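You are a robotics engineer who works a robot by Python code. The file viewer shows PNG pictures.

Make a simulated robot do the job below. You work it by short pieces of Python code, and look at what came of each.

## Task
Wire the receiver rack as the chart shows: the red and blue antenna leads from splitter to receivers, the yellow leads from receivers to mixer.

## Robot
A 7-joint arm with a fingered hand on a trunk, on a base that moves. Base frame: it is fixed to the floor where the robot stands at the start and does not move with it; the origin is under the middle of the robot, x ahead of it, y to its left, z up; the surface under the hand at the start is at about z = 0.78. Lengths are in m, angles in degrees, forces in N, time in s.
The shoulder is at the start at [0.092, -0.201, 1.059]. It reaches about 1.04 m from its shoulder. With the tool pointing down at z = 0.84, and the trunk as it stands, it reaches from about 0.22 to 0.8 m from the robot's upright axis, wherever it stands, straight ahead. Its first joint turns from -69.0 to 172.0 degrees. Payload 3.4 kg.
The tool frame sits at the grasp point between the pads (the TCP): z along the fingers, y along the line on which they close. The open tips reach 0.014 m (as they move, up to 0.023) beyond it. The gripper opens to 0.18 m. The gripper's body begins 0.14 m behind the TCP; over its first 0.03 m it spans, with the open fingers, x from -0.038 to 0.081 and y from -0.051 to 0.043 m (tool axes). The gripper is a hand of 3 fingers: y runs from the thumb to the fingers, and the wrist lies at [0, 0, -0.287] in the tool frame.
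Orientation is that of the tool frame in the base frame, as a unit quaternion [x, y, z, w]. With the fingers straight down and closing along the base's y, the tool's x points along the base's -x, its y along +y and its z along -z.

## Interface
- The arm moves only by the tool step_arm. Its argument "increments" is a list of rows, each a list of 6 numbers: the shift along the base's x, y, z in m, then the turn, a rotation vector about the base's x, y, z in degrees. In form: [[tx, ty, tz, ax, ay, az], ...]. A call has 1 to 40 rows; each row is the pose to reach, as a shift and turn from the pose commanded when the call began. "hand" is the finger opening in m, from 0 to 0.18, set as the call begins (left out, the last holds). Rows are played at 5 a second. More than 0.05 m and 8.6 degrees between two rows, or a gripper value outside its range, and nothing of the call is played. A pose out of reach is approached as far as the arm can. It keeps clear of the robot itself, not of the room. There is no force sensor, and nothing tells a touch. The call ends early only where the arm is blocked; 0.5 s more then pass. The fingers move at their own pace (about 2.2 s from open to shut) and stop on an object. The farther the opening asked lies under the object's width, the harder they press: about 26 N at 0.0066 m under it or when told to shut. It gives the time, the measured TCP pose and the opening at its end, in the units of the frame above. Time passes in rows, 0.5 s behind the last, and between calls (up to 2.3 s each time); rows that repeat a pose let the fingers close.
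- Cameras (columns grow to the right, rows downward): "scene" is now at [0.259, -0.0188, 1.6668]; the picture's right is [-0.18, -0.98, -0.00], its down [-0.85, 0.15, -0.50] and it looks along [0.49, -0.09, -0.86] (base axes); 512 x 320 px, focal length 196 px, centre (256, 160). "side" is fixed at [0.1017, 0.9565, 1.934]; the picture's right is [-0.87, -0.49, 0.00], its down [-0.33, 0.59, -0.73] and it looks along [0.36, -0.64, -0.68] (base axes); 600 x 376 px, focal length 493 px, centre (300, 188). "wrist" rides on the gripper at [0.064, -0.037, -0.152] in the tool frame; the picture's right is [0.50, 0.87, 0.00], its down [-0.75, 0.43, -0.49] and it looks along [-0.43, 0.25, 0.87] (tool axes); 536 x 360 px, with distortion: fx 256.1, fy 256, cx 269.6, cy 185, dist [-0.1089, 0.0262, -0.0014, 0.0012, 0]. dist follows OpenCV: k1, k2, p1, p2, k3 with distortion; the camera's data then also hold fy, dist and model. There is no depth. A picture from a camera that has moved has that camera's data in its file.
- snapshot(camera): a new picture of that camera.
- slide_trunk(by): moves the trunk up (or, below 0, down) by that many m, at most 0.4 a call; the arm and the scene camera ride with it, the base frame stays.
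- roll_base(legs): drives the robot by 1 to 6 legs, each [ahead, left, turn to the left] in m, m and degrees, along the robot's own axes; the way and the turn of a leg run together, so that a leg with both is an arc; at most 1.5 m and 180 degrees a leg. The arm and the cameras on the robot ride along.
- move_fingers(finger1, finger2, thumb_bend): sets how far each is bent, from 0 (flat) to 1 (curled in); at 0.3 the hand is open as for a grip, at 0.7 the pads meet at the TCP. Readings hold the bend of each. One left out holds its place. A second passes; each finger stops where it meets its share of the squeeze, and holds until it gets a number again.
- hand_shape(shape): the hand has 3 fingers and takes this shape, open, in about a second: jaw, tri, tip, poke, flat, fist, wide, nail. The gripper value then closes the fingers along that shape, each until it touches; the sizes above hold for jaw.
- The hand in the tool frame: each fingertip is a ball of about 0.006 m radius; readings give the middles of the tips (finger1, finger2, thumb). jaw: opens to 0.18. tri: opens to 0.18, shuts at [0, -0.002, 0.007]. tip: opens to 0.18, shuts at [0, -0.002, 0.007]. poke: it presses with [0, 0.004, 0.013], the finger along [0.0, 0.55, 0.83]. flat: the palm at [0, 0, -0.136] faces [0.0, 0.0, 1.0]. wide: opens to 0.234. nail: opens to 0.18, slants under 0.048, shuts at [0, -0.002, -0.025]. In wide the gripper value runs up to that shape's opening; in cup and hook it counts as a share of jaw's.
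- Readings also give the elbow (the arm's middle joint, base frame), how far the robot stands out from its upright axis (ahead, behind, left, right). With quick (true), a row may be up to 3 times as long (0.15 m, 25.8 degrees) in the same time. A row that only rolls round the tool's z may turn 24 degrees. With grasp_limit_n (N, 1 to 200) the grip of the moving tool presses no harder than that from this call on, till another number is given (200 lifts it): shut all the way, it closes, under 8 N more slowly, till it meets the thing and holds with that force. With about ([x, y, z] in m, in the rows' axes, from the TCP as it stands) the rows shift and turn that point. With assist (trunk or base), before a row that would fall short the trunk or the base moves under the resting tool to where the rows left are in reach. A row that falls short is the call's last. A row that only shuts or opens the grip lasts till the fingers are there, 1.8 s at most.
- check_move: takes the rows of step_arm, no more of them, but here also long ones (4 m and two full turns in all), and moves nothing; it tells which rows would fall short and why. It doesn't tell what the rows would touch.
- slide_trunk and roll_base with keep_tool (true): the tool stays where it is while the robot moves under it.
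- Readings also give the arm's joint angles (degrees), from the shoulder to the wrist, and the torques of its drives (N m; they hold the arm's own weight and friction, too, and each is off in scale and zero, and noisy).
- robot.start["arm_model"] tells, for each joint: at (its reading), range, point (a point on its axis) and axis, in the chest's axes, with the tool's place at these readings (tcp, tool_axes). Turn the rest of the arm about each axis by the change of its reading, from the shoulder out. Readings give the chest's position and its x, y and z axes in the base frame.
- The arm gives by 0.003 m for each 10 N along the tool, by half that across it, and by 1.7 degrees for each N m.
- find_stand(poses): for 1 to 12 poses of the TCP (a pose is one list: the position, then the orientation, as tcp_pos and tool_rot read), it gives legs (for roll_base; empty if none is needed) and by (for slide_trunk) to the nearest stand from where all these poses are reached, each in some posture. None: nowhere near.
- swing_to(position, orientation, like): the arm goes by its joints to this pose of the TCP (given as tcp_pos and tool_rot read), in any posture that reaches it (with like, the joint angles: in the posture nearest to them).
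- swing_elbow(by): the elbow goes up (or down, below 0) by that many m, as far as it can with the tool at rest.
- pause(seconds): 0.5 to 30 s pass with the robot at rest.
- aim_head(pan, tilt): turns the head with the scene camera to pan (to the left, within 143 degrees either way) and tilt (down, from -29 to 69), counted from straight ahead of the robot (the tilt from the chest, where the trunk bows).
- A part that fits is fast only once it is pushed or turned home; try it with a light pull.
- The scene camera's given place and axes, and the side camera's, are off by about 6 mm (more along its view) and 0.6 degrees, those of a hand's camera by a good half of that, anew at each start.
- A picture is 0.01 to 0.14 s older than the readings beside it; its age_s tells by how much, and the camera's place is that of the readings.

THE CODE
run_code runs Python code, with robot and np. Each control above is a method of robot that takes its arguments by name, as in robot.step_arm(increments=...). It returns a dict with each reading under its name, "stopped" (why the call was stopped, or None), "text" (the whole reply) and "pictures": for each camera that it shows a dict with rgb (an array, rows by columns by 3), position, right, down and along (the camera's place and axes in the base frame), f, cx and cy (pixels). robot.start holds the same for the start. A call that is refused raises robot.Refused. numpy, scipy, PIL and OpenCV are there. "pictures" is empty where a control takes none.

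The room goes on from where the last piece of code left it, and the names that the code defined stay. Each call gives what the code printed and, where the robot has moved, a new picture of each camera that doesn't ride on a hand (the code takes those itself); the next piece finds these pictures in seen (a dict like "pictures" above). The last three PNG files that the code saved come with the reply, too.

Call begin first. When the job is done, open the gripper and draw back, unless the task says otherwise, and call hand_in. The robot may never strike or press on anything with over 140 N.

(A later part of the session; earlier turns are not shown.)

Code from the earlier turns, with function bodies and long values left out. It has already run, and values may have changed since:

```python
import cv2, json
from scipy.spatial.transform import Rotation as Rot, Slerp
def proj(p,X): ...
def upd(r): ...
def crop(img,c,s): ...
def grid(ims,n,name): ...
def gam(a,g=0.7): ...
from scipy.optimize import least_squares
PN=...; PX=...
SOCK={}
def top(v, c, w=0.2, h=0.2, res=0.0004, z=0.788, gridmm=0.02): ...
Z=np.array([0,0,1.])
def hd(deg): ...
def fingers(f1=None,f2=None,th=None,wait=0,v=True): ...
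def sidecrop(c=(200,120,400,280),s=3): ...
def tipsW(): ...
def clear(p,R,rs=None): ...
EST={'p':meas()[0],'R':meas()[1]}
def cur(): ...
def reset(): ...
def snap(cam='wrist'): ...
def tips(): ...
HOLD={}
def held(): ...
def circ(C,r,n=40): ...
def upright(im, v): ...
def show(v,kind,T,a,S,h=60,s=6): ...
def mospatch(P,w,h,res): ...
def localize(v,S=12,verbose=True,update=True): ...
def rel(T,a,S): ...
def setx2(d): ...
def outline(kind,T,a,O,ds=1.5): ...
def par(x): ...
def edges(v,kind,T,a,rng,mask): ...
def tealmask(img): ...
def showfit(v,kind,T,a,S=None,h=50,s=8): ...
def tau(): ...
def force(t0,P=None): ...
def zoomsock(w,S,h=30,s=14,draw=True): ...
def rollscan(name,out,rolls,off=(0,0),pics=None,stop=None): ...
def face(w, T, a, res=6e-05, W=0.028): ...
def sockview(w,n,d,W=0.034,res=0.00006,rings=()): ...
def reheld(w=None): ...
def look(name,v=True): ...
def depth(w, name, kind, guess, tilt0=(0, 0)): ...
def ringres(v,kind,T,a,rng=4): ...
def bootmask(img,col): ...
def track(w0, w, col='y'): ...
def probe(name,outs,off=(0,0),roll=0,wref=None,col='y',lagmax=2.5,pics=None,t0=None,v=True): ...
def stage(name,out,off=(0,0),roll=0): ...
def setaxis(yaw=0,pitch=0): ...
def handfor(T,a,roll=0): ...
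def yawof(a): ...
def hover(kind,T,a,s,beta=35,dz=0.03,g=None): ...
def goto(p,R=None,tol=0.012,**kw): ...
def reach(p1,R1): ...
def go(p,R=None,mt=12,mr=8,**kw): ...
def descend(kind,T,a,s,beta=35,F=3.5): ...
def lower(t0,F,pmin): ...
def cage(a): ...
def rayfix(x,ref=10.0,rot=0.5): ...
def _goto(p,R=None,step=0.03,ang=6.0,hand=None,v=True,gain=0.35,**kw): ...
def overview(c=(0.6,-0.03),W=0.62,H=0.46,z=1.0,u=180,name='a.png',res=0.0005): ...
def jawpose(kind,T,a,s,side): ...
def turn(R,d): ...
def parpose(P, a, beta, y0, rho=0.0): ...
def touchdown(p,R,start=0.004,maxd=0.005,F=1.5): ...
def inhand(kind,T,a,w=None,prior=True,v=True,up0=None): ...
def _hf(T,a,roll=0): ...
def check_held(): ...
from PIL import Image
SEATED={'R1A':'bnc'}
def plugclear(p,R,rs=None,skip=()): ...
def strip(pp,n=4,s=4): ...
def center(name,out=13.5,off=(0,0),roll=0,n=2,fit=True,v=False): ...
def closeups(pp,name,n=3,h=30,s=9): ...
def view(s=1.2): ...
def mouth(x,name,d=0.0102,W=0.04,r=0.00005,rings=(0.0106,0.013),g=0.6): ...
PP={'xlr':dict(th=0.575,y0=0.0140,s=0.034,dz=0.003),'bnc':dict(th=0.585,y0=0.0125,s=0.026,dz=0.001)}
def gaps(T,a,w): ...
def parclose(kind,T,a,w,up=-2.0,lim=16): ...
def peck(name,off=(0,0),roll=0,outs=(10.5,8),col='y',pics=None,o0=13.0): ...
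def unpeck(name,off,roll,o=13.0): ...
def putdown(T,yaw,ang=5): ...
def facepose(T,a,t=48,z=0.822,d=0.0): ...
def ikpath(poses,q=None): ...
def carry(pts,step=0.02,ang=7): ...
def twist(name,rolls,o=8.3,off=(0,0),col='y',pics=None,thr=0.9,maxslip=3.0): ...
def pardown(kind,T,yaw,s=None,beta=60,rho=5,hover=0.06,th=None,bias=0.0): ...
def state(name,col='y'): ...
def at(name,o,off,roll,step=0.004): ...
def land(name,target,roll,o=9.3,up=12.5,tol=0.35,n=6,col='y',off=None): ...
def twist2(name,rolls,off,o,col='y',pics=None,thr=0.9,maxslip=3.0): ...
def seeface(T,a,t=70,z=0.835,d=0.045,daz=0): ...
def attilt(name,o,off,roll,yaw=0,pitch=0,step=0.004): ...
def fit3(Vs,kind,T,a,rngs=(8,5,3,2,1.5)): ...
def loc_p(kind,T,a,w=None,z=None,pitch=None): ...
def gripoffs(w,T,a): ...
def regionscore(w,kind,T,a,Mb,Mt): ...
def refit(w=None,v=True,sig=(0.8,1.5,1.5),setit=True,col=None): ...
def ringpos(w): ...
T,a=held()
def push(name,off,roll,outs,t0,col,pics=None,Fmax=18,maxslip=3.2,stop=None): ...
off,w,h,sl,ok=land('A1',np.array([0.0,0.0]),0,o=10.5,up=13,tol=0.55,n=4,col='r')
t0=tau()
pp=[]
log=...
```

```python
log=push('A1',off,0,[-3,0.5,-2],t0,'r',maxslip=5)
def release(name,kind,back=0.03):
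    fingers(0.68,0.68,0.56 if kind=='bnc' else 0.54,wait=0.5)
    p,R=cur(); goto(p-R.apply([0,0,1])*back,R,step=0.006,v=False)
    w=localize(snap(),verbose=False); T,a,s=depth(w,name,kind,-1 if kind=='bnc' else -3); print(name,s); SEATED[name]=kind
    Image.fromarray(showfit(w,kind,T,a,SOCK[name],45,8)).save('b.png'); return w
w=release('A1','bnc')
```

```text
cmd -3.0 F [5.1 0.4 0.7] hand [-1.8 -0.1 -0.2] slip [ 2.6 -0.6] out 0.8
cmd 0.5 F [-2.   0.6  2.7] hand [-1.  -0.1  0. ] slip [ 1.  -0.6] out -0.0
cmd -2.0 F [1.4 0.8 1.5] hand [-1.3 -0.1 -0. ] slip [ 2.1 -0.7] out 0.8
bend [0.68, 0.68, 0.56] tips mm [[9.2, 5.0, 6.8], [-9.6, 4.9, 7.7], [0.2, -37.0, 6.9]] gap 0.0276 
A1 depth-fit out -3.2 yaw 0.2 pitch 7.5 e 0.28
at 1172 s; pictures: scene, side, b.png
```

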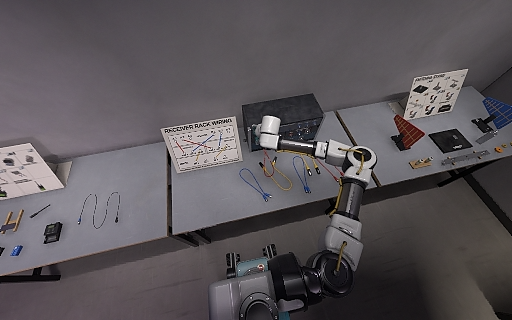

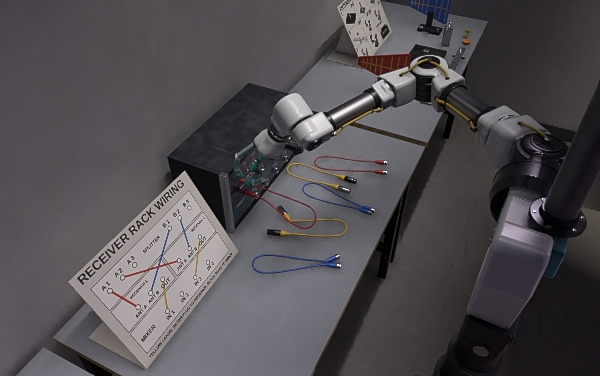

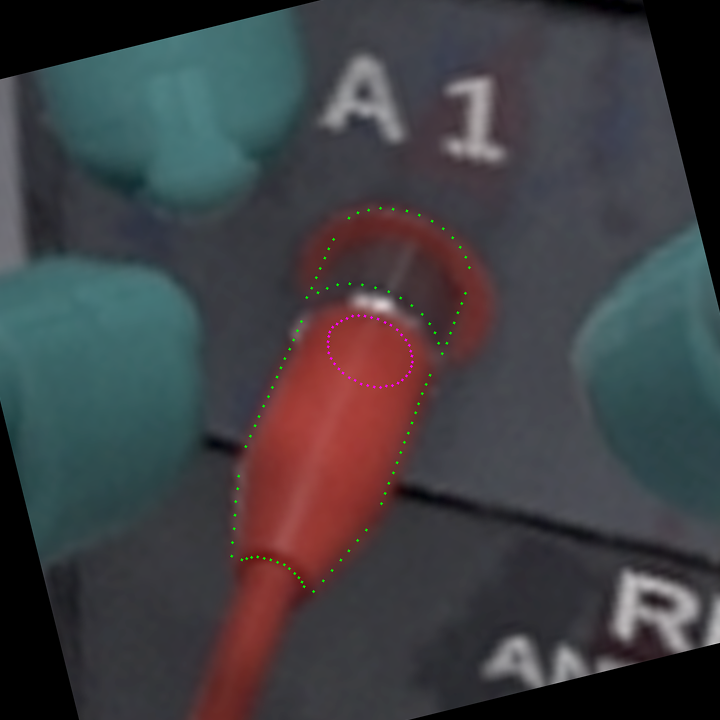

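```python
p,R=cur(); goto(p-R.apply([0,0,1])*0.04,R,step=0.015,v=False)
def room(name,kind,seated,rolls=range(-50,61,10),beta=62):
    old=dict(SEATED); SEATED.clear(); SEATED.update({n:('xlr' if n in('R1O','R2O','IN1','IN3') else 'bnc') for n in seated}); out=[]
    s,y0,rs_,o=(0.033,0.0118,[0.004,0.004,0.025],-0.003) if kind=='xlr' else (0.025,0.0105,[0.004,0.004,0.021],-0.001)
    for r in rolls:
        m=999
        for oo in (o,0.013):
            p,R=parpose(SOCK[name]-PN*(s+oo),PN,beta,y0,r); m=min(m,min(v[0] for v in plugclear(p,R,np.array(rs_)).values()),clear(p,R,np.array(rs_))['table'][0])
        out.append('%d:%.0f'%(r,m))
    SEATED.clear(); SEATED.update(old); print(name,'after',seated,' '.join(out))
base=['R1A','A1']
room('IN1','xlr',base); room('IN1','xlr',base+['R1O']); room('R1O','xlr',base+['IN1'])
room('R1B','bnc',base+['IN1','R1O']); room('R1O','xlr',base+['IN1','R1B'])
room('IN3','xlr',['R1O']); room('R2O','xlr',['IN3']); room('IN3','xlr',['R1O','R2O'])
room('R2A','bnc',['R1O','IN3','R2O']); room('R2B','bnc',['R2A','IN3','R2O']); room('R2A','bnc',['R2B','R1O','IN3','R2O'])
room('A2','bnc',base+['R1B']); room('B1','bnc',['R2A','R2B','B2']); room('B2','bnc',['R2A','R2B','B1','R2O'])
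w=overview((0.62,0.0),0.5,0.4,1.03)
```

```text
IN1 after ['R1A', 'A1'] -50:20 -40:15 -30:0 -20:-8 -10:-0 0:12 10:24 20:32 30:29 40:26 50:22 60:18
IN1 after ['R1A', 'A1', 'R1O'] -50:20 -40:15 -30:0 -20:-8 -10:-1 0:-12 10:-9 20:-0 30:11 40:16 50:2 60:-11
R1O after ['R1A', 'A1', 'IN1'] -50:14 -40:26 -30:41 -20:44 -10:47 0:50 10:53 20:56 30:59 40:62 50:64 60:60
R1B after ['R1A', 'A1', 'IN1', 'R1O'] -50:-4 -40:-3 -30:-10 -20:5 -10:16 0:13 10:9 20:2 30:-3 40:-11 50:-13 60:-4
R1O after ['R1A', 'A1', 'IN1', 'R1B'] -50:-5 -40:-0 -30:7 -20:13 -10:16 0:16 10:17 20:19 30:21 40:24 50:26 60:29
IN3 after ['R1O'] -50:1 -40:-11 -30:-6 -20:8 -10:24 0:34 10:36 20:32 30:29 40:26 50:22 60:18
R2O after ['IN3'] -50:66 -40:71 -30:76 -20:78 -10:80 0:82 10:84 20:87 30:90 40:89 50:85 60:81
IN3 after ['R1O', 'R2O'] -50:1 -40:-11 -30:-6 -20:8 -10:24 0:34 10:22 20:15 30:8 40:2 50:2 60:-5
R2A after ['R1O', 'IN3', 'R2O'] -50:4 -40:15 -30:24 -20:29 -10:34 0:38 10:41 20:42 30:32 40:18 50:9 60:0
R2B after ['R2A', 'IN3', 'R2O'] -50:-4 -40:1 -30:9 -20:15 -10:16 0:13 10:9 20:2 30:-3 40:-11 50:-13 60:-4
R2A after ['R2B', 'R1O', 'IN3', 'R2O'] -50:4 -40:15 -30:24 -20:22 -10:18 0:15 10:11 20:4 30:-1 40:-8 50:-10 60:-1
A2 after ['R1A', 'A1', 'R1B'] -50:-9 -40:-2 -30:6 -20:10 -10:12 0:13 10:13 20:15 30:17 40:19 50:22 60:25
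B1 after ['R2A', 'R2B', 'B2'] -50:27 -40:24 -30:21 -20:17 -10:14 0:10 10:8 20:1 30:-6 40:-7 50:-8 60:-1
B2 after ['R2A', 'R2B', 'B1', 'R2O'] -50:-9 -40:-2 -30:6 -20:10 -10:12 0:13 10:13 20:15 30:17 40:19 50:22 60:25
at 1177 s; pictures: scene, side, a.png
```

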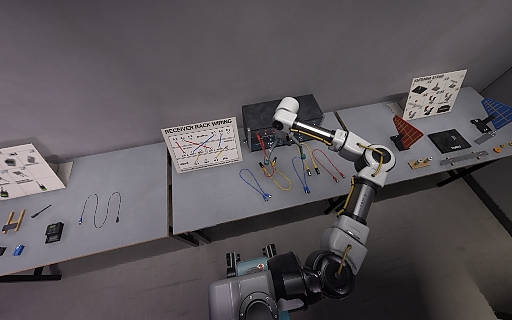

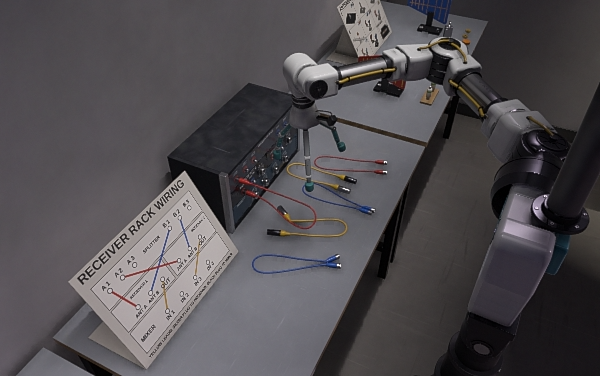

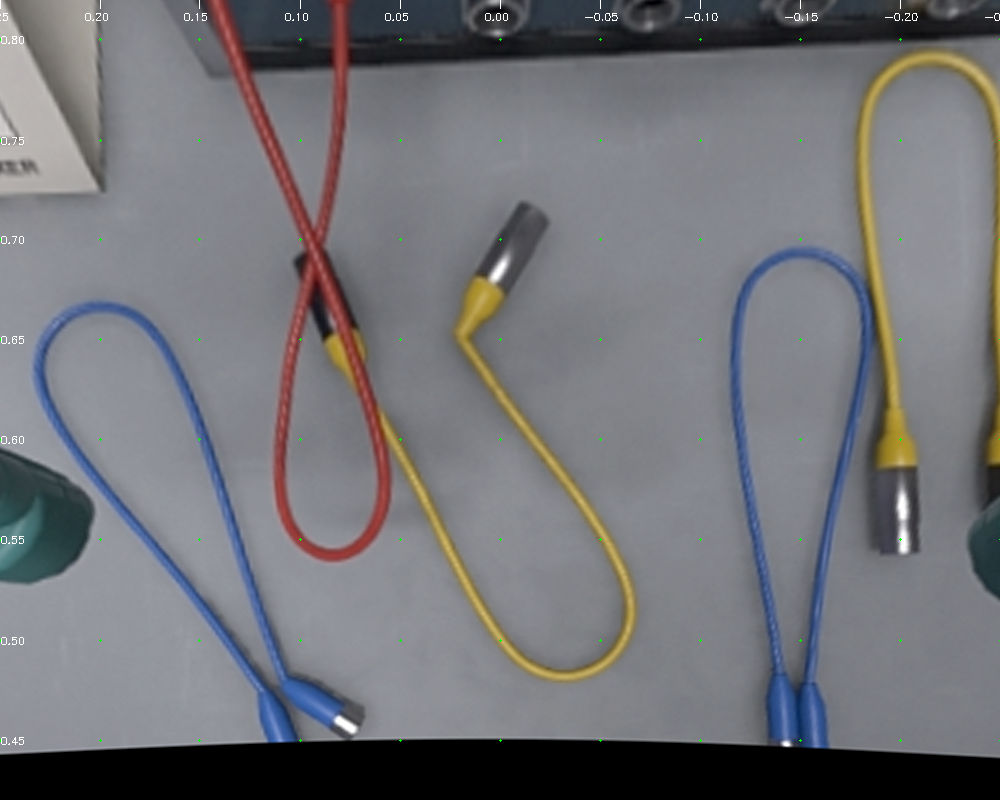

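```python
T=np.array([0.691,0.094,0.7895]); a=hd(22)
fingers(0.705,0.705,0.575,wait=1.0)
p,R=parpose(T-a*0.033,a,63,0.015,5)
go(p+np.array([-0.01,-0.14,0.12]),R,v=False); go(p+np.array([0,-0.13,0.035]),R,v=False,step=0.02)
ims=[]
for dy in (-0.07,-0.035,0):
    go(p+np.array([0,dy,0.035]),R,v=False,step=0.01); ims.append(sidecrop((215,150,365,300),3))
grid(ims,3,'a.png'); Image.fromarray(view(1.4)).save('b.png')
```

```text
bend [0.69, 0.7, 0.57] tips mm [[6.4, 3.5, 8.6], [-6.5, 3.1, 7.7], [-0.3, -35.8, 7.7]] gap 0.0253
at 1188 s; pictures: scene, side, a.png, b.png
```

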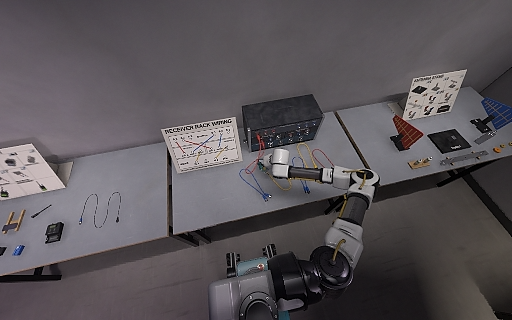

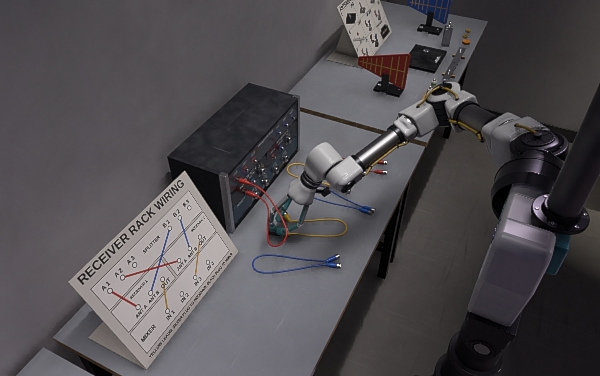

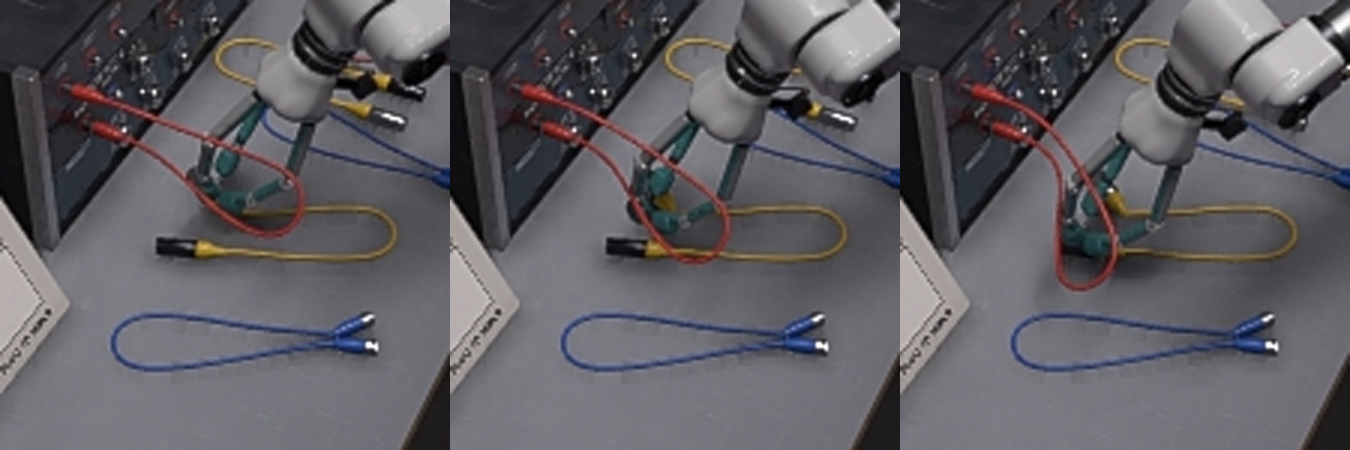

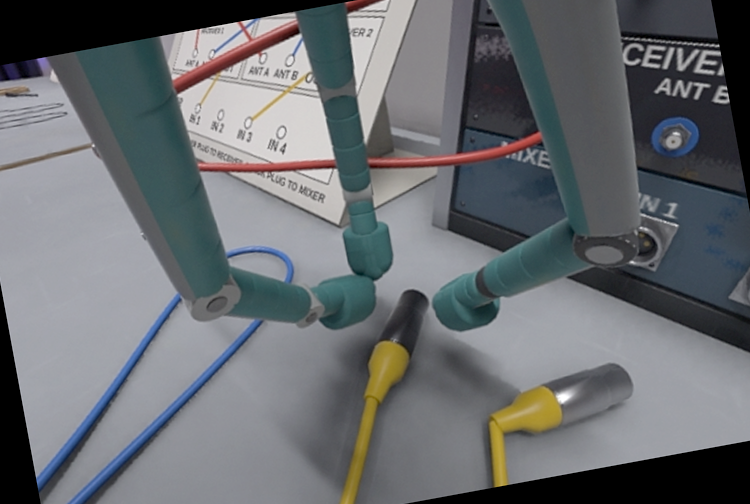

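```python
PP['xlr']['dz']=0.002
T,a,w=pardown('xlr',T,22,beta=62,s=0.031,hover=0.034)
T,a,w=parclose('xlr',T,a,w,up=-0.9,lim=16); HOLD['col']='y'
go(*handfor(np.array([0.70,0.06,0.825]),hd(15),0),step=0.012,ang=5,v=False)
go(*handfor(np.array([0.715,0.0,0.822]),PN,8),step=0.012,ang=5,v=False)
T,a,w=refit(); wclean=w
grid([showfit(w,'xlr',T,a,None,55,6),cv2.resize(sidecrop((215,140,375,300),4),(660,660))],2,'a.png')
```

```text
bend [0.7, 0.7, 0.57] tips mm [[5.8, 2.5, 6.8], [-6.5, 3.1, 7.7], [-0.3, -35.8, 7.7]] gap 0.0246 
xlr tip [0.6896 0.094  0.7895] yaw 21.5 e 0.27
xlr tip [0.6903 0.0941 0.7895] yaw 21.6 e 0.27
touch at dz 3.0 F -1.6 [False False False] [[5.8, 2.5, 6.8], [-6.5, 3.1, 7.7], [-0.3, -35.8, 7.7]]
xlr tip [0.6908 0.0943 0.7895] yaw 21.8 e 0.25
tips rel. plug (s,right,up): [[36.7, -17.7, 3.5], [25.5, -17.8, 8.5], [31.0, 20.7, 2.2]]
tips rel. plug (s,right,up): [[36.7, -17.7, 3.5], [25.5, -17.8, 8.5], [31.0, 20.7, 2.2]]
shift right 2.4 up -3.2
xlr tip [0.6889 0.0943 0.7895] yaw 21.9 e 0.28
tips rel. plug (s,right,up): [[35.1, -15.1, 1.9], [23.8, -15.2, 7.0], [29.4, 23.3, 0.7]]
[[4.1, 1.1, 9.2], [-2.6, 0.0, 8.0], [0.3, -24.9, 6.5]]
xlr tip [0.6896 0.0949 0.7895] yaw 19.9 e 0.26
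moved right -1.4
tips rel. plug (s,right,up): [[33.7, -12.3, 0.5], [28.4, -11.0, 4.6], [30.9, 13.9, 2.4]]
plug tip [0.6888 0.0947 0.8059] yaw 20.1 pitch 0.4 | grip s 29.4 lat 0.1 up -1.1 e 0.25
hold table [-25.6 -12.2  24.3] [-0.883 -0.031  0.468]
hold fit   [-25.1 -12.3  22.2] [-0.886 -0.027  0.463] [[4.1, 1.1, 9.2], [-2.9, 1.9, 8.8], [0.2, -24.1, 6.2]]
refit lat -0.0 up -1.6 s 29.6 dyaw -0.2 dpitch -0.2 | edge-vs-region 2.1 [-25.1 -12.1  22.8] [-0.884 -0.023  0.466]
at 1201 s; pictures: scene, side, a.png
```

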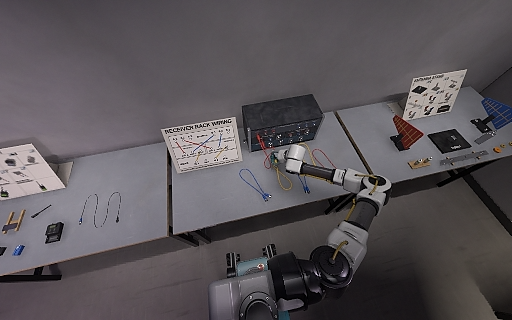

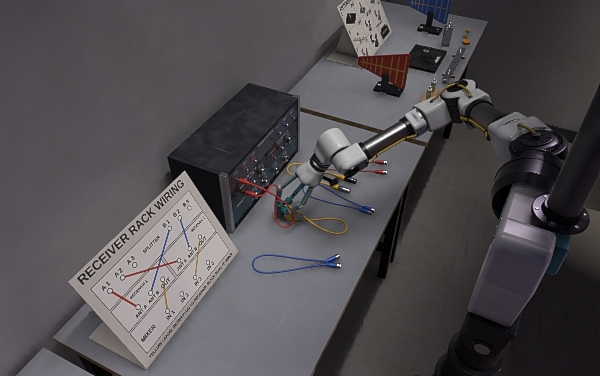

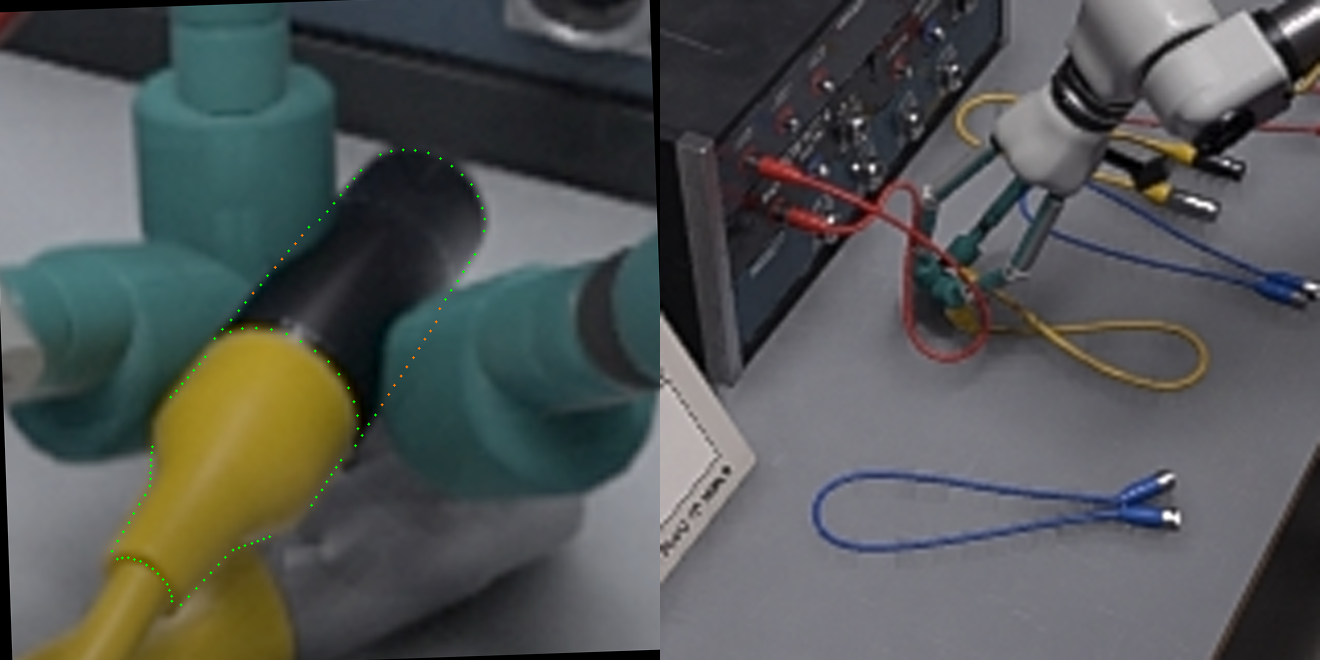

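```python
w=snap(); Image.fromarray(gam(cv2.resize(w['rgb'][::-1,::-1],None,fx=2,fy=2,interpolation=cv2.INTER_CUBIC),0.7)).save('a.png')
Image.fromarray(gam(sidecrop((225,160,325,250),9),0.8)).save('b.png')
sc=snap('scene'); Image.fromarray(gam(crop(sc['rgb'],(240,120,320,195),10),0.8)).save('c.png')
```

```text
at 1201 s; pictures: a.png, b.png, c.png
```

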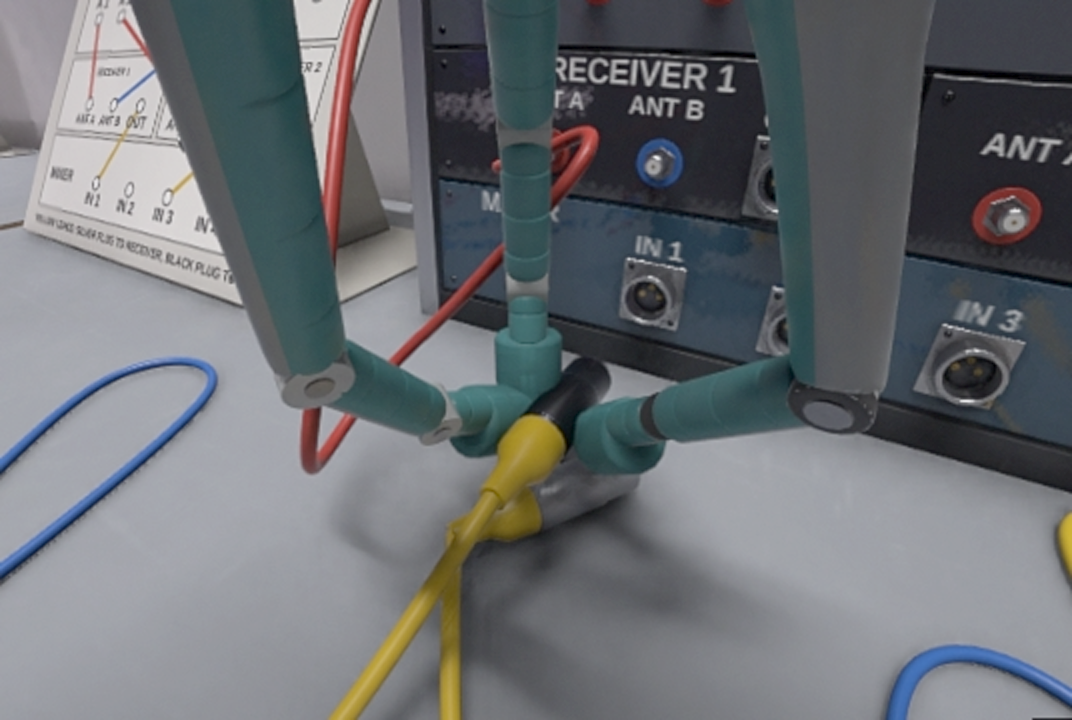

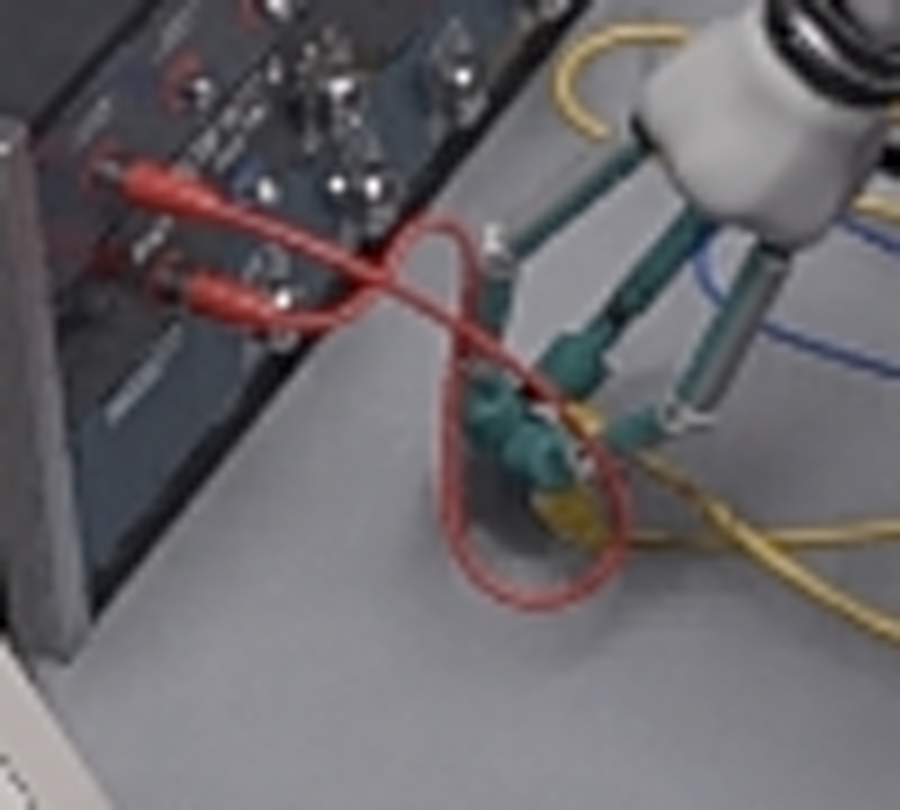

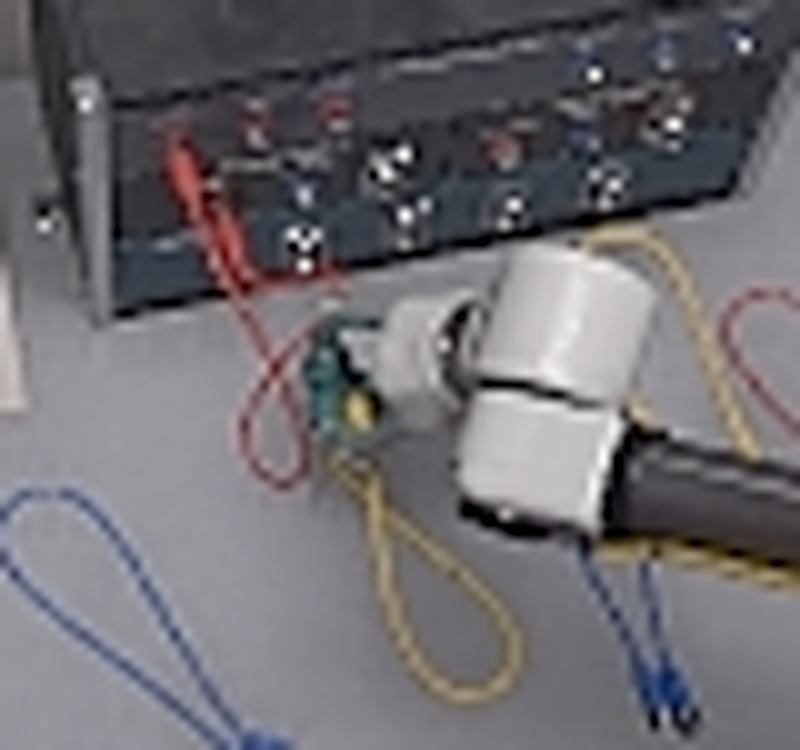

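```python
go(*handfor(np.array([0.665,-0.04,0.83]),PN,15),step=0.012,ang=5,v=False); a1=sidecrop((225,150,375,270),4)
go(*handfor(np.array([0.745,-0.025,0.828]),PN,15),step=0.012,ang=5,v=False)
w=stage('IN1',28,(0,0),15); a2=sidecrop((225,150,375,270),4)
T,a,w=refit(w); grid([a1,a2],2,'a.png'); Image.fromarray(showfit(w,'xlr',T,a,SOCK['IN1'],55,6)).save('b.png')
```

```text
refit lat 0.2 up -1.5 s 29.5 dyaw 0.2 dpitch 0.0 | edge-vs-region 1.8 [-25.  -12.4  22.7] [-0.885 -0.027  0.466]
at 1206 s; pictures: scene, side, a.png, b.png
```

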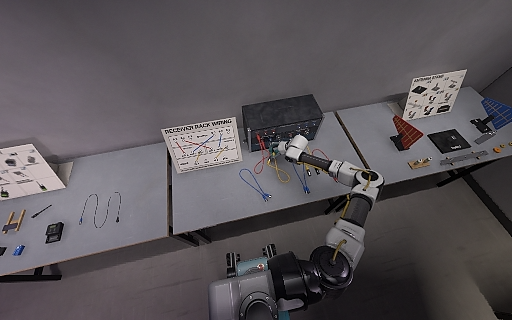

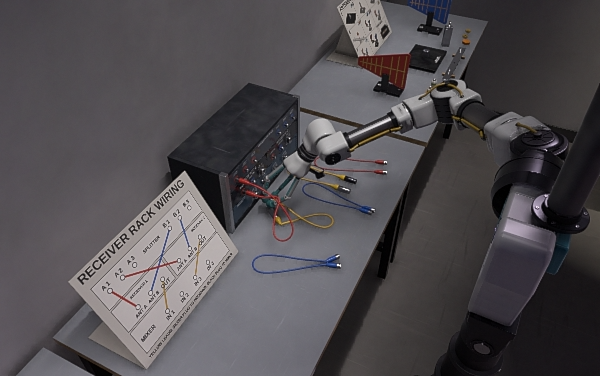

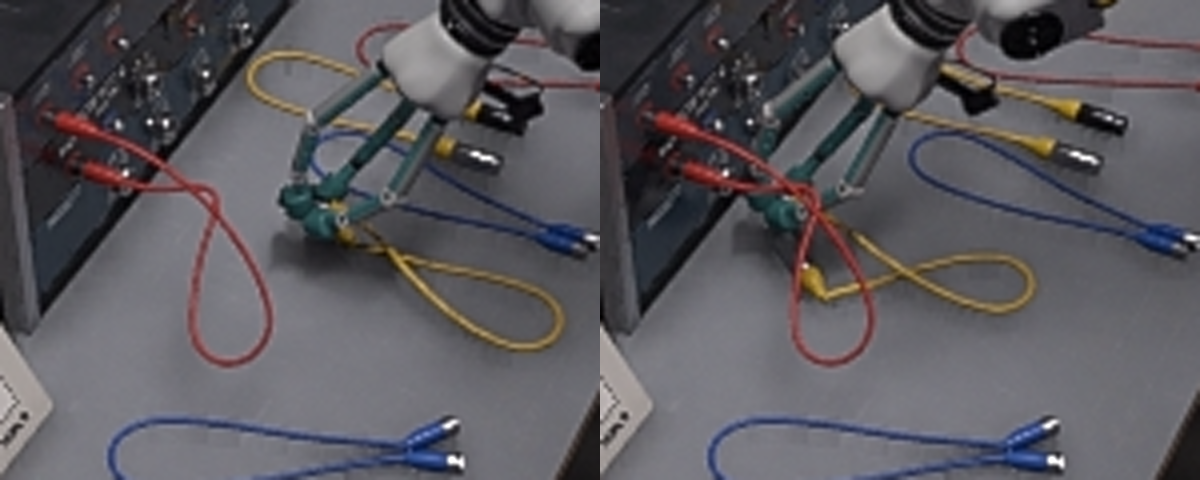

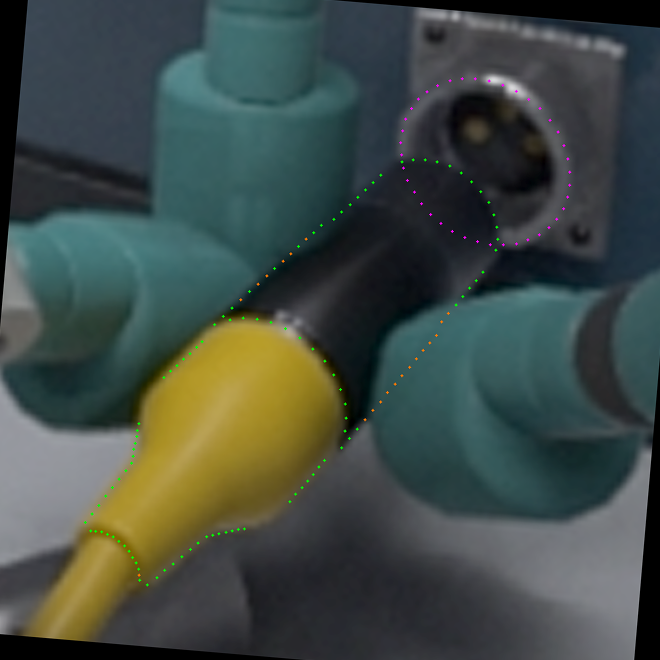

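```python
def traj(poses):
    p0,R0=cur(); rows=[[float(x) for x in np.r_[p-p0,(R*R0.inv()).as_rotvec(degrees=True)]] for p,R in poses]
    r=upd(robot.step_arm(increments=rows))
    if r['stopped']: print(r['stopped']); reset()
    else: EST['p'],EST['R']=poses[-1][0].copy(),poses[-1][1]
    return r
def tpose(name,o,off,roll,yaw=0,pitch=0):
    a=Rot.from_rotvec(Z*np.radians(yaw)).apply(Rot.from_rotvec(PX*np.radians(pitch)).apply(PN))
    return handfor(SOCK[name]+PX*off[0]/1000+Z*off[1]/1000-PN*o/1000,a,roll)
def wobble(name,o,off,roll,th,ph0,ph1,n):
    o=np.broadcast_to(o,2); th=np.broadcast_to(th,2); ps=[]
    for t in np.linspace(0,1,n+1)[1:]:
        ph=np.radians(ph0+(ph1-ph0)*t); tt=th[0]+(th[1]-th[0])*t
        ps.append(tpose(name,o[0]+(o[1]-o[0])*t,off,roll,tt*np.cos(ph),tt*np.sin(ph)))
    return traj(ps)
roll=15; name='IN1'
print([ (plugclear(*tpose(name,6,(0,0),roll,6*np.cos(f),6*np.sin(f)))['R1A'][0],clear(*tpose(name,6,(0,0),roll,6*np.cos(f),6*np.sin(f)))['rack'][0]) for f in np.arange(0,6.2,0.8)])
w=stage(name,14,(0,0.4),roll); wclean=w
off,w,h,sl,ok=land(name,np.array([0.1,0.3]),roll,o=9.8,tol=0.5,n=3); pp=[w]; t0=tau()
for o_,th_,a0_,a1_,n_ in [((9.8,8.8),(0,6),0,90,5),(8.8,6,90,270,9),(8.8,6,270,450,9),((8.8,8.0),(6,3),450,630,9),(8.0,(3,0),630,810,7)]:
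    wobble(name,o_,off,roll,th_,a0_,a1_,n_); F=force(t0,held()[0]); w,h,sl=state(name); pp.append(w)
    print(a1_,'F %s hand %s slip %s out %.1f'%(F.round(1),h.round(1),sl.round(1),h[0]+sl[0]))
    if not np.abs(sl).max()<2.5: break
grid([mouth(x,name,r=0.00009) for x in pp],3,'a.png'); print(tips())
```

```text
[(np.float64(37.4), np.float64(17.4)), (np.float64(37.1), np.float64(18.6)), (np.float64(35.2), np.float64(18.3)), (np.float64(33.2), np.float64(16.5)), (np.float64(33.0), np.float64(14.5)), (np.float64(34.1), np.float64(12.6)), (np.float64(35.2), np.float64(12.4)), (np.float64(36.4), np.float64(15.1))]
land off [0.1 0.3] hand [10.4 -0.5 -0.6] slip [ 0.6 -0.1]
land off [0.5 0.9] hand [10.5  0.1  0.4] slip [0.2 0.1]
90 F [ 2.9  0.1 -0.6] hand [10.1  0.2  1. ] slip [0.1 0.9] out 10.1
270 F [ 3.2 -0.6  0.8] hand [10.5  0.7 -0.6] slip [ 0.9 -0.5] out 11.4
450 F [ 0.1 -0.3  1. ] hand [10.2  0.9  0.9] slip [-0.   0.5] out 10.2
630 F [ 3.5 -0.7  0.5] hand [10.1  0.6  0.1] slip [ 0.7 -0.1] out 10.8
810 F [ 4.5 -0.1 -1. ] hand [9.9 0.7 0.7] slip [0.9 0.1] out 10.8
[[4.6, 1.8, 9.2], [-2.0, 0.3, 8.3], [0.2, -24.1, 6.2]]
at 1220 s; pictures: scene, side, a.png
```

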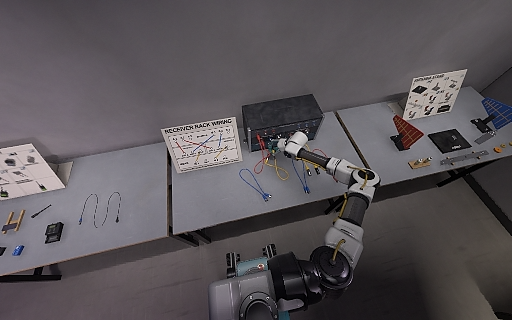

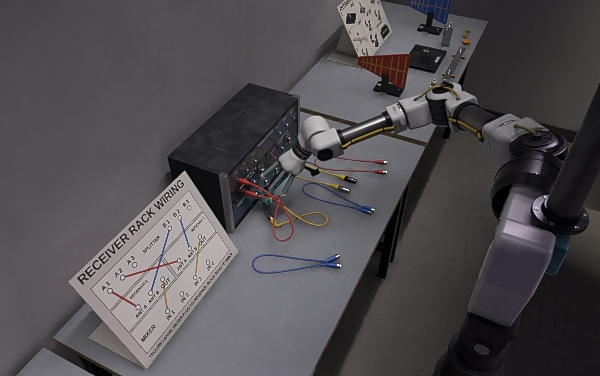

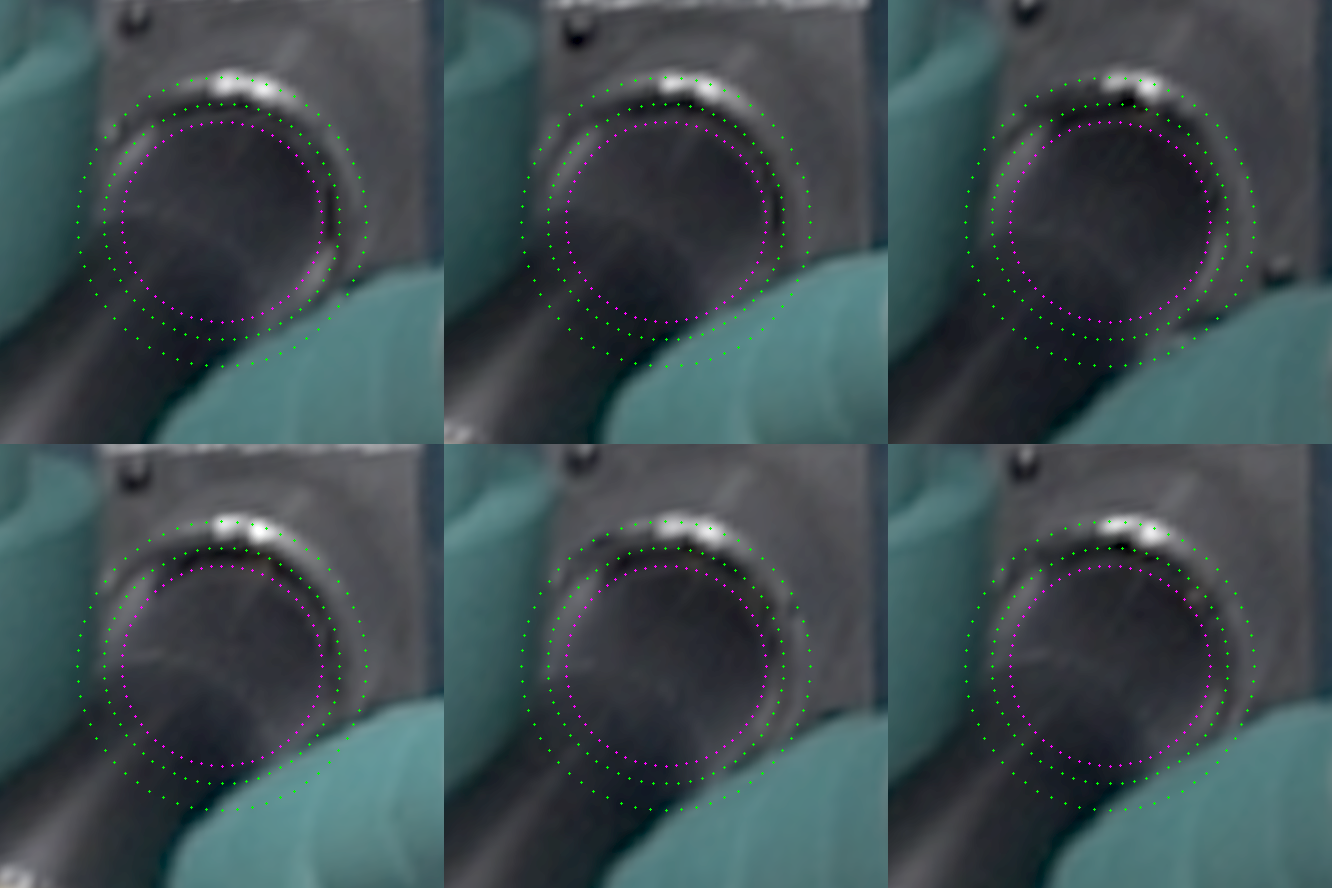

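```python
def tiltmap(name,off,roll,th=8,o=8.6,n=8):
    D=[]; attilt(name,13,off,roll); wobble(name,(13,12.5),off,roll,(0,th),0,0,3); t0=tau()
    wobble(name,(12.5,o),off,roll,th,0,0,2)
    for k in range(n):
        if k: wobble(name,o,off,roll,th,(k-1)*360/n,k*360/n,3)
        F=force(t0,held()[0]); w,h,sl=state(name); ph=k*360/n
        lead=(90+ph)%360   # clock angle of the leading edge, clockwise from the top, seen from behind
        print('lead %3d F %s hand %s slip %s'%(lead,F.round(1),h.round(1),sl.round(1))); D.append((lead,h[0],F[0],sl[0]))
        if not np.abs(sl).max()<2.8: break
    wobble(name,(o,13),off,roll,(th,0),ph,ph,4); D=np.array(D)
    A=np.c_[np.ones(len(D)),np.cos(np.radians(D[:,0])),np.sin(np.radians(D[:,0]))]
    for lab,y in (('hand',D[:,1]),('hand+F/4',D[:,1]+D[:,2]/4)):
        c=np.linalg.lstsq(A,y,rcond=None)[0]; print(lab,'mean %.2f amp %.2f high at %d'%(c[0],np.hypot(c[1],c[2]),np.degrees(np.arctan2(c[2],c[1]))))
    return D
D1=tiltmap('IN1',off-np.array([0.5,0]),15)
w=stage('IN1',14,(0,0.3),50); w=stage('IN1',13,(0,0.3),50)
D2=tiltmap('IN1',np.array([0,0.6]),50); print(tips())
```

```text
lead  90 F [3.1 0.7 0.7] hand [10.9 -0.6  0.4] slip [1.1 0.2]
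lead 135 F [3.1 1.2 0.5] hand [10.4  0.1  0.4] slip [ 1.1 -0.1]
lead 180 F [-0.   1.1  2.8] hand [ 9.4 -0.6  0.5] slip [1.1 0.1]
lead 225 F [-1.7  0.2  4.3] hand [9.7 0.7 0.3] slip [ 0.9 -1.2]
lead 270 F [ 0.7 -0.4  2.1] hand [10.8  0.3  0.2] slip [ 1.2 -0.8]
lead 315 F [ 2.5 -0.2  1.5] hand [10.7  0.6 -0.2] slip [ 1.7 -1.4]
lead   0 F [ 1.9 -0.1  2.2] hand [10.5 -0.1  0.2] slip [ 1.4 -1. ]
lead  45 F [3.5 0.2 0.7] hand [10.5 -0.4 -0.2] slip [ 2.2 -0.8]
hand mean 10.36 amp 0.48 high at 13
hand+F/4 mean 10.76 amp 0.94 high at 33
lead  90 F [ 6.3  0.5 -0.4] hand [10.7 -0.  -1.3] slip [ 2.8 -0.9]
hand mean 5.35 amp 5.35 high at 90
hand+F/4 mean 6.13 amp 6.13 high at 90
[[4.5, 0.7, 9.1], [-2.5, 0.9, 9.0], [0.2, -24.1, 6.2]]
at 1239 s; pictures: scene, side
```

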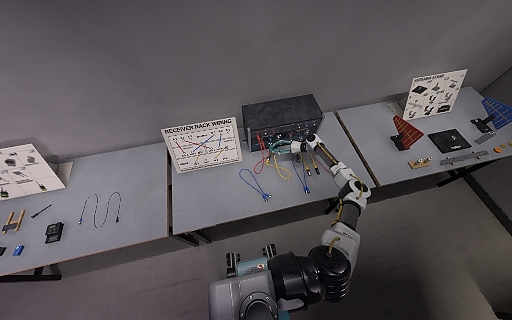

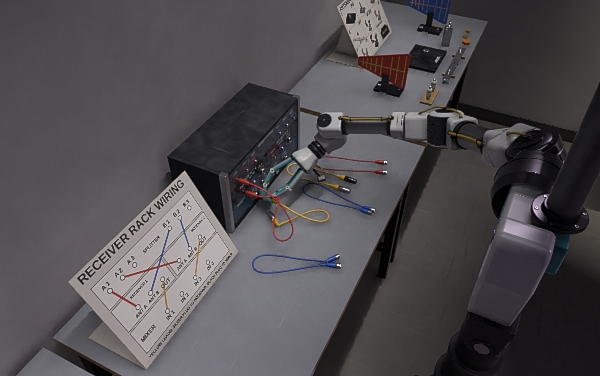

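```python
w=stage('IN1',30,(10,0),30); go(*handfor(np.array([0.735,-0.04,0.822]),PN,10),step=0.012,ang=5,v=False)
T,a,w=refit(); wclean=w
grid([cv2.resize(view(1.4),(1000,660)),showfit(w,'xlr',T,a,None,55,6)[:,:660]],1,'a.png') if False else None
Image.fromarray(view(1.5)).save('a.png'); Image.fromarray(showfit(w,'xlr',T,a,None,55,6)).save('b.png')
```

```text
refit lat -0.1 up -1.3 s 28.8 dyaw -1.3 dpitch 3.7 | edge-vs-region 1.2 [-25.1 -11.6  20.6] [-0.912  0.002  0.409]
at 1242 s; pictures: scene, side, a.png, b.png
```

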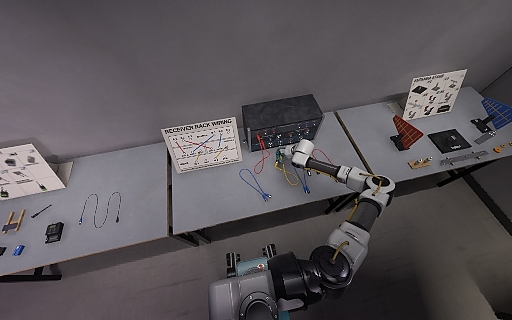

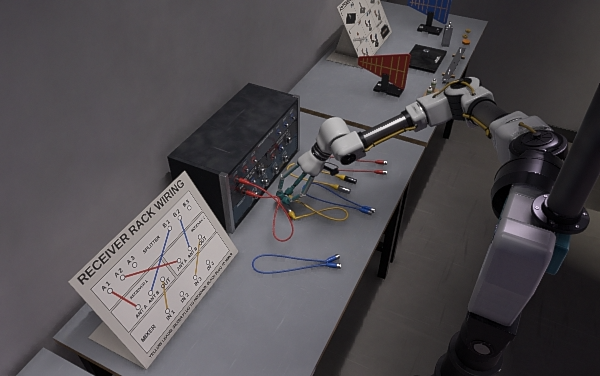

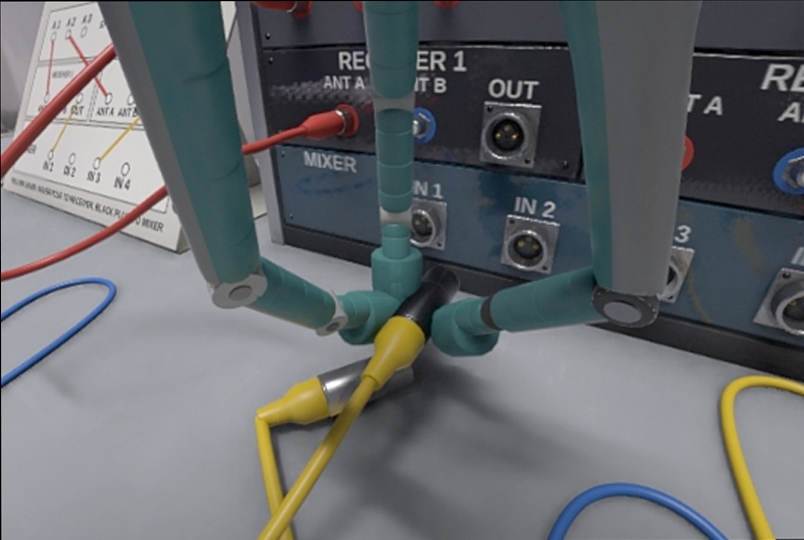

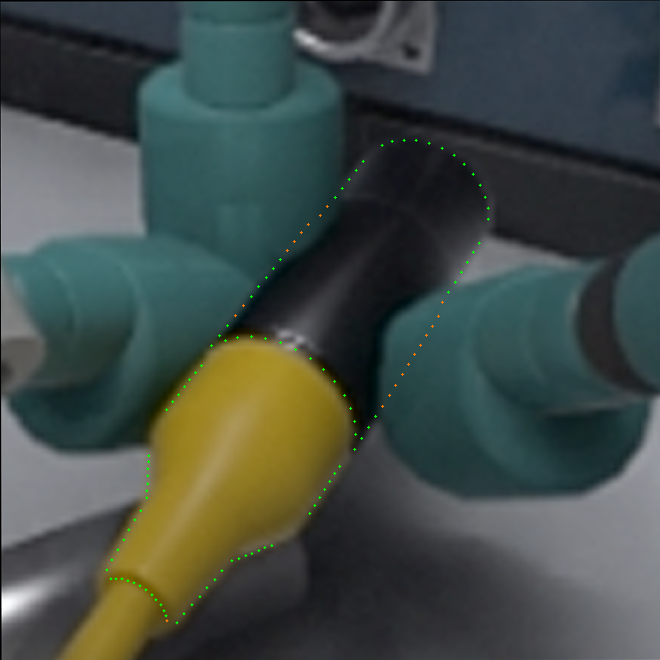

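```python
go(*handfor(np.array([0.69,-0.08,0.82]),hd(-30),5),step=0.012,ang=5,v=False)
go(*handfor(np.array([0.655,-0.095,0.808]),hd(-55),0),step=0.012,ang=5,v=False)
T,a,w=refit(); Image.fromarray(view(1.5)).save('a.png')
```

```text
refit lat -0.0 up -1.6 s 29.3 dyaw -0.0 dpitch 0.8 | edge-vs-region 1.9 [-25.6 -11.7  20.7] [-0.918  0.003  0.396]
at 1246 s; pictures: scene, side, a.png
```

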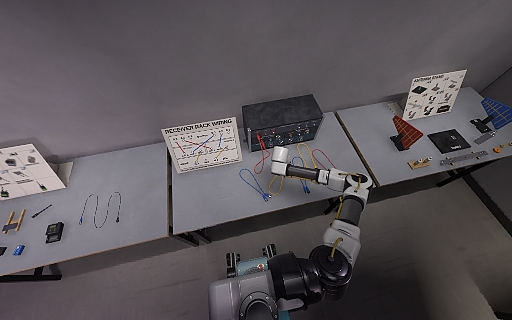

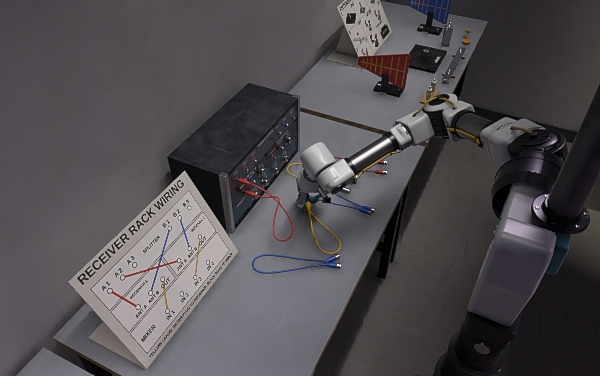

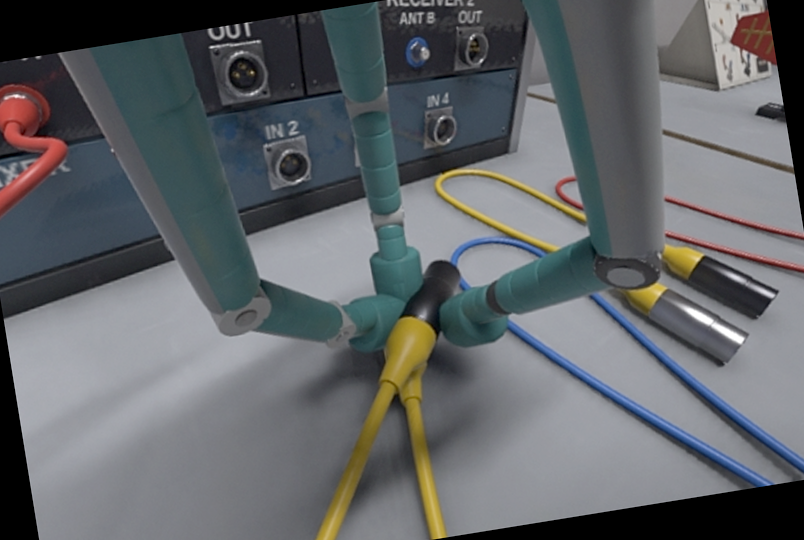

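```python
go(*handfor(np.array([0.66,-0.09,0.816]),hd(-55),0),step=0.012,ang=5,v=False)
go(*handfor(np.array([0.685,-0.055,0.814]),hd(-55),0),step=0.02,ang=5,v=False)
Image.fromarray(view(1.5)).save('a.png')
```

```text
at 1248 s; pictures: scene, side, a.png
```

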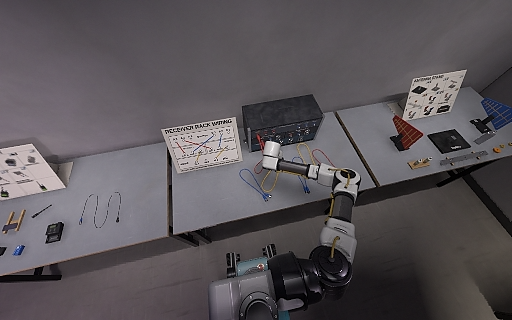

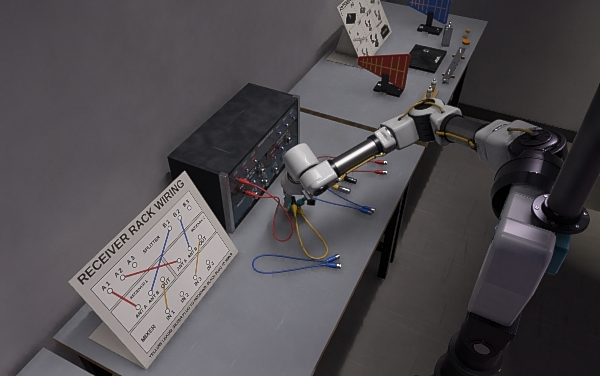

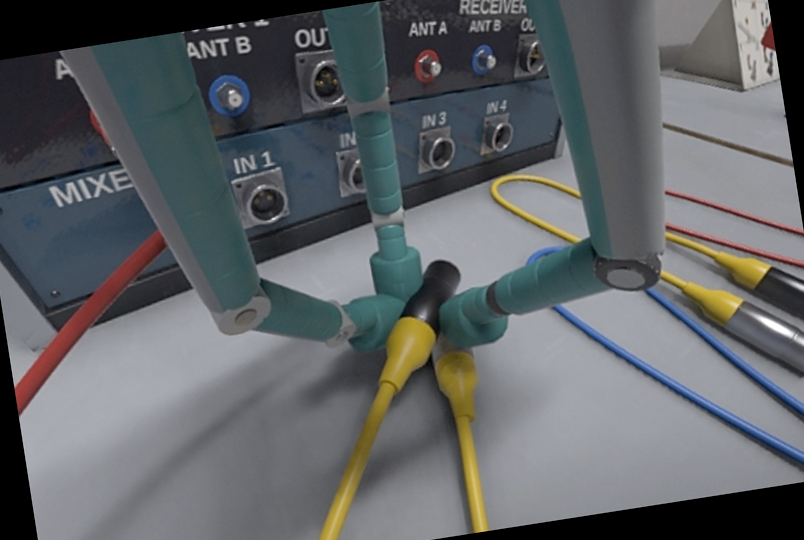

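```python
w=snap()
def onplane(w,uv,z):
    f=lambda x: proj(w,np.array([x[0],x[1],z]))-uv
    x=least_squares(f,cur()[0][:2]).x; return np.array([x[0],x[1],z])
Image.fromarray(top(w,(0.66,-0.04),0.2,0.16,0.0002,z=0.7895)).save('a.png'); print(tipsW(),held())
```

```text
[[ 0.6768 -0.0218  0.8139]
 [ 0.6805 -0.027   0.8168]
 [ 0.6579 -0.0384  0.8162]] (array([ 0.685 , -0.0554,  0.8141]), array([ 0.5736, -0.8192, -0.0005]))
at 1249 s; pictures: a.png
```

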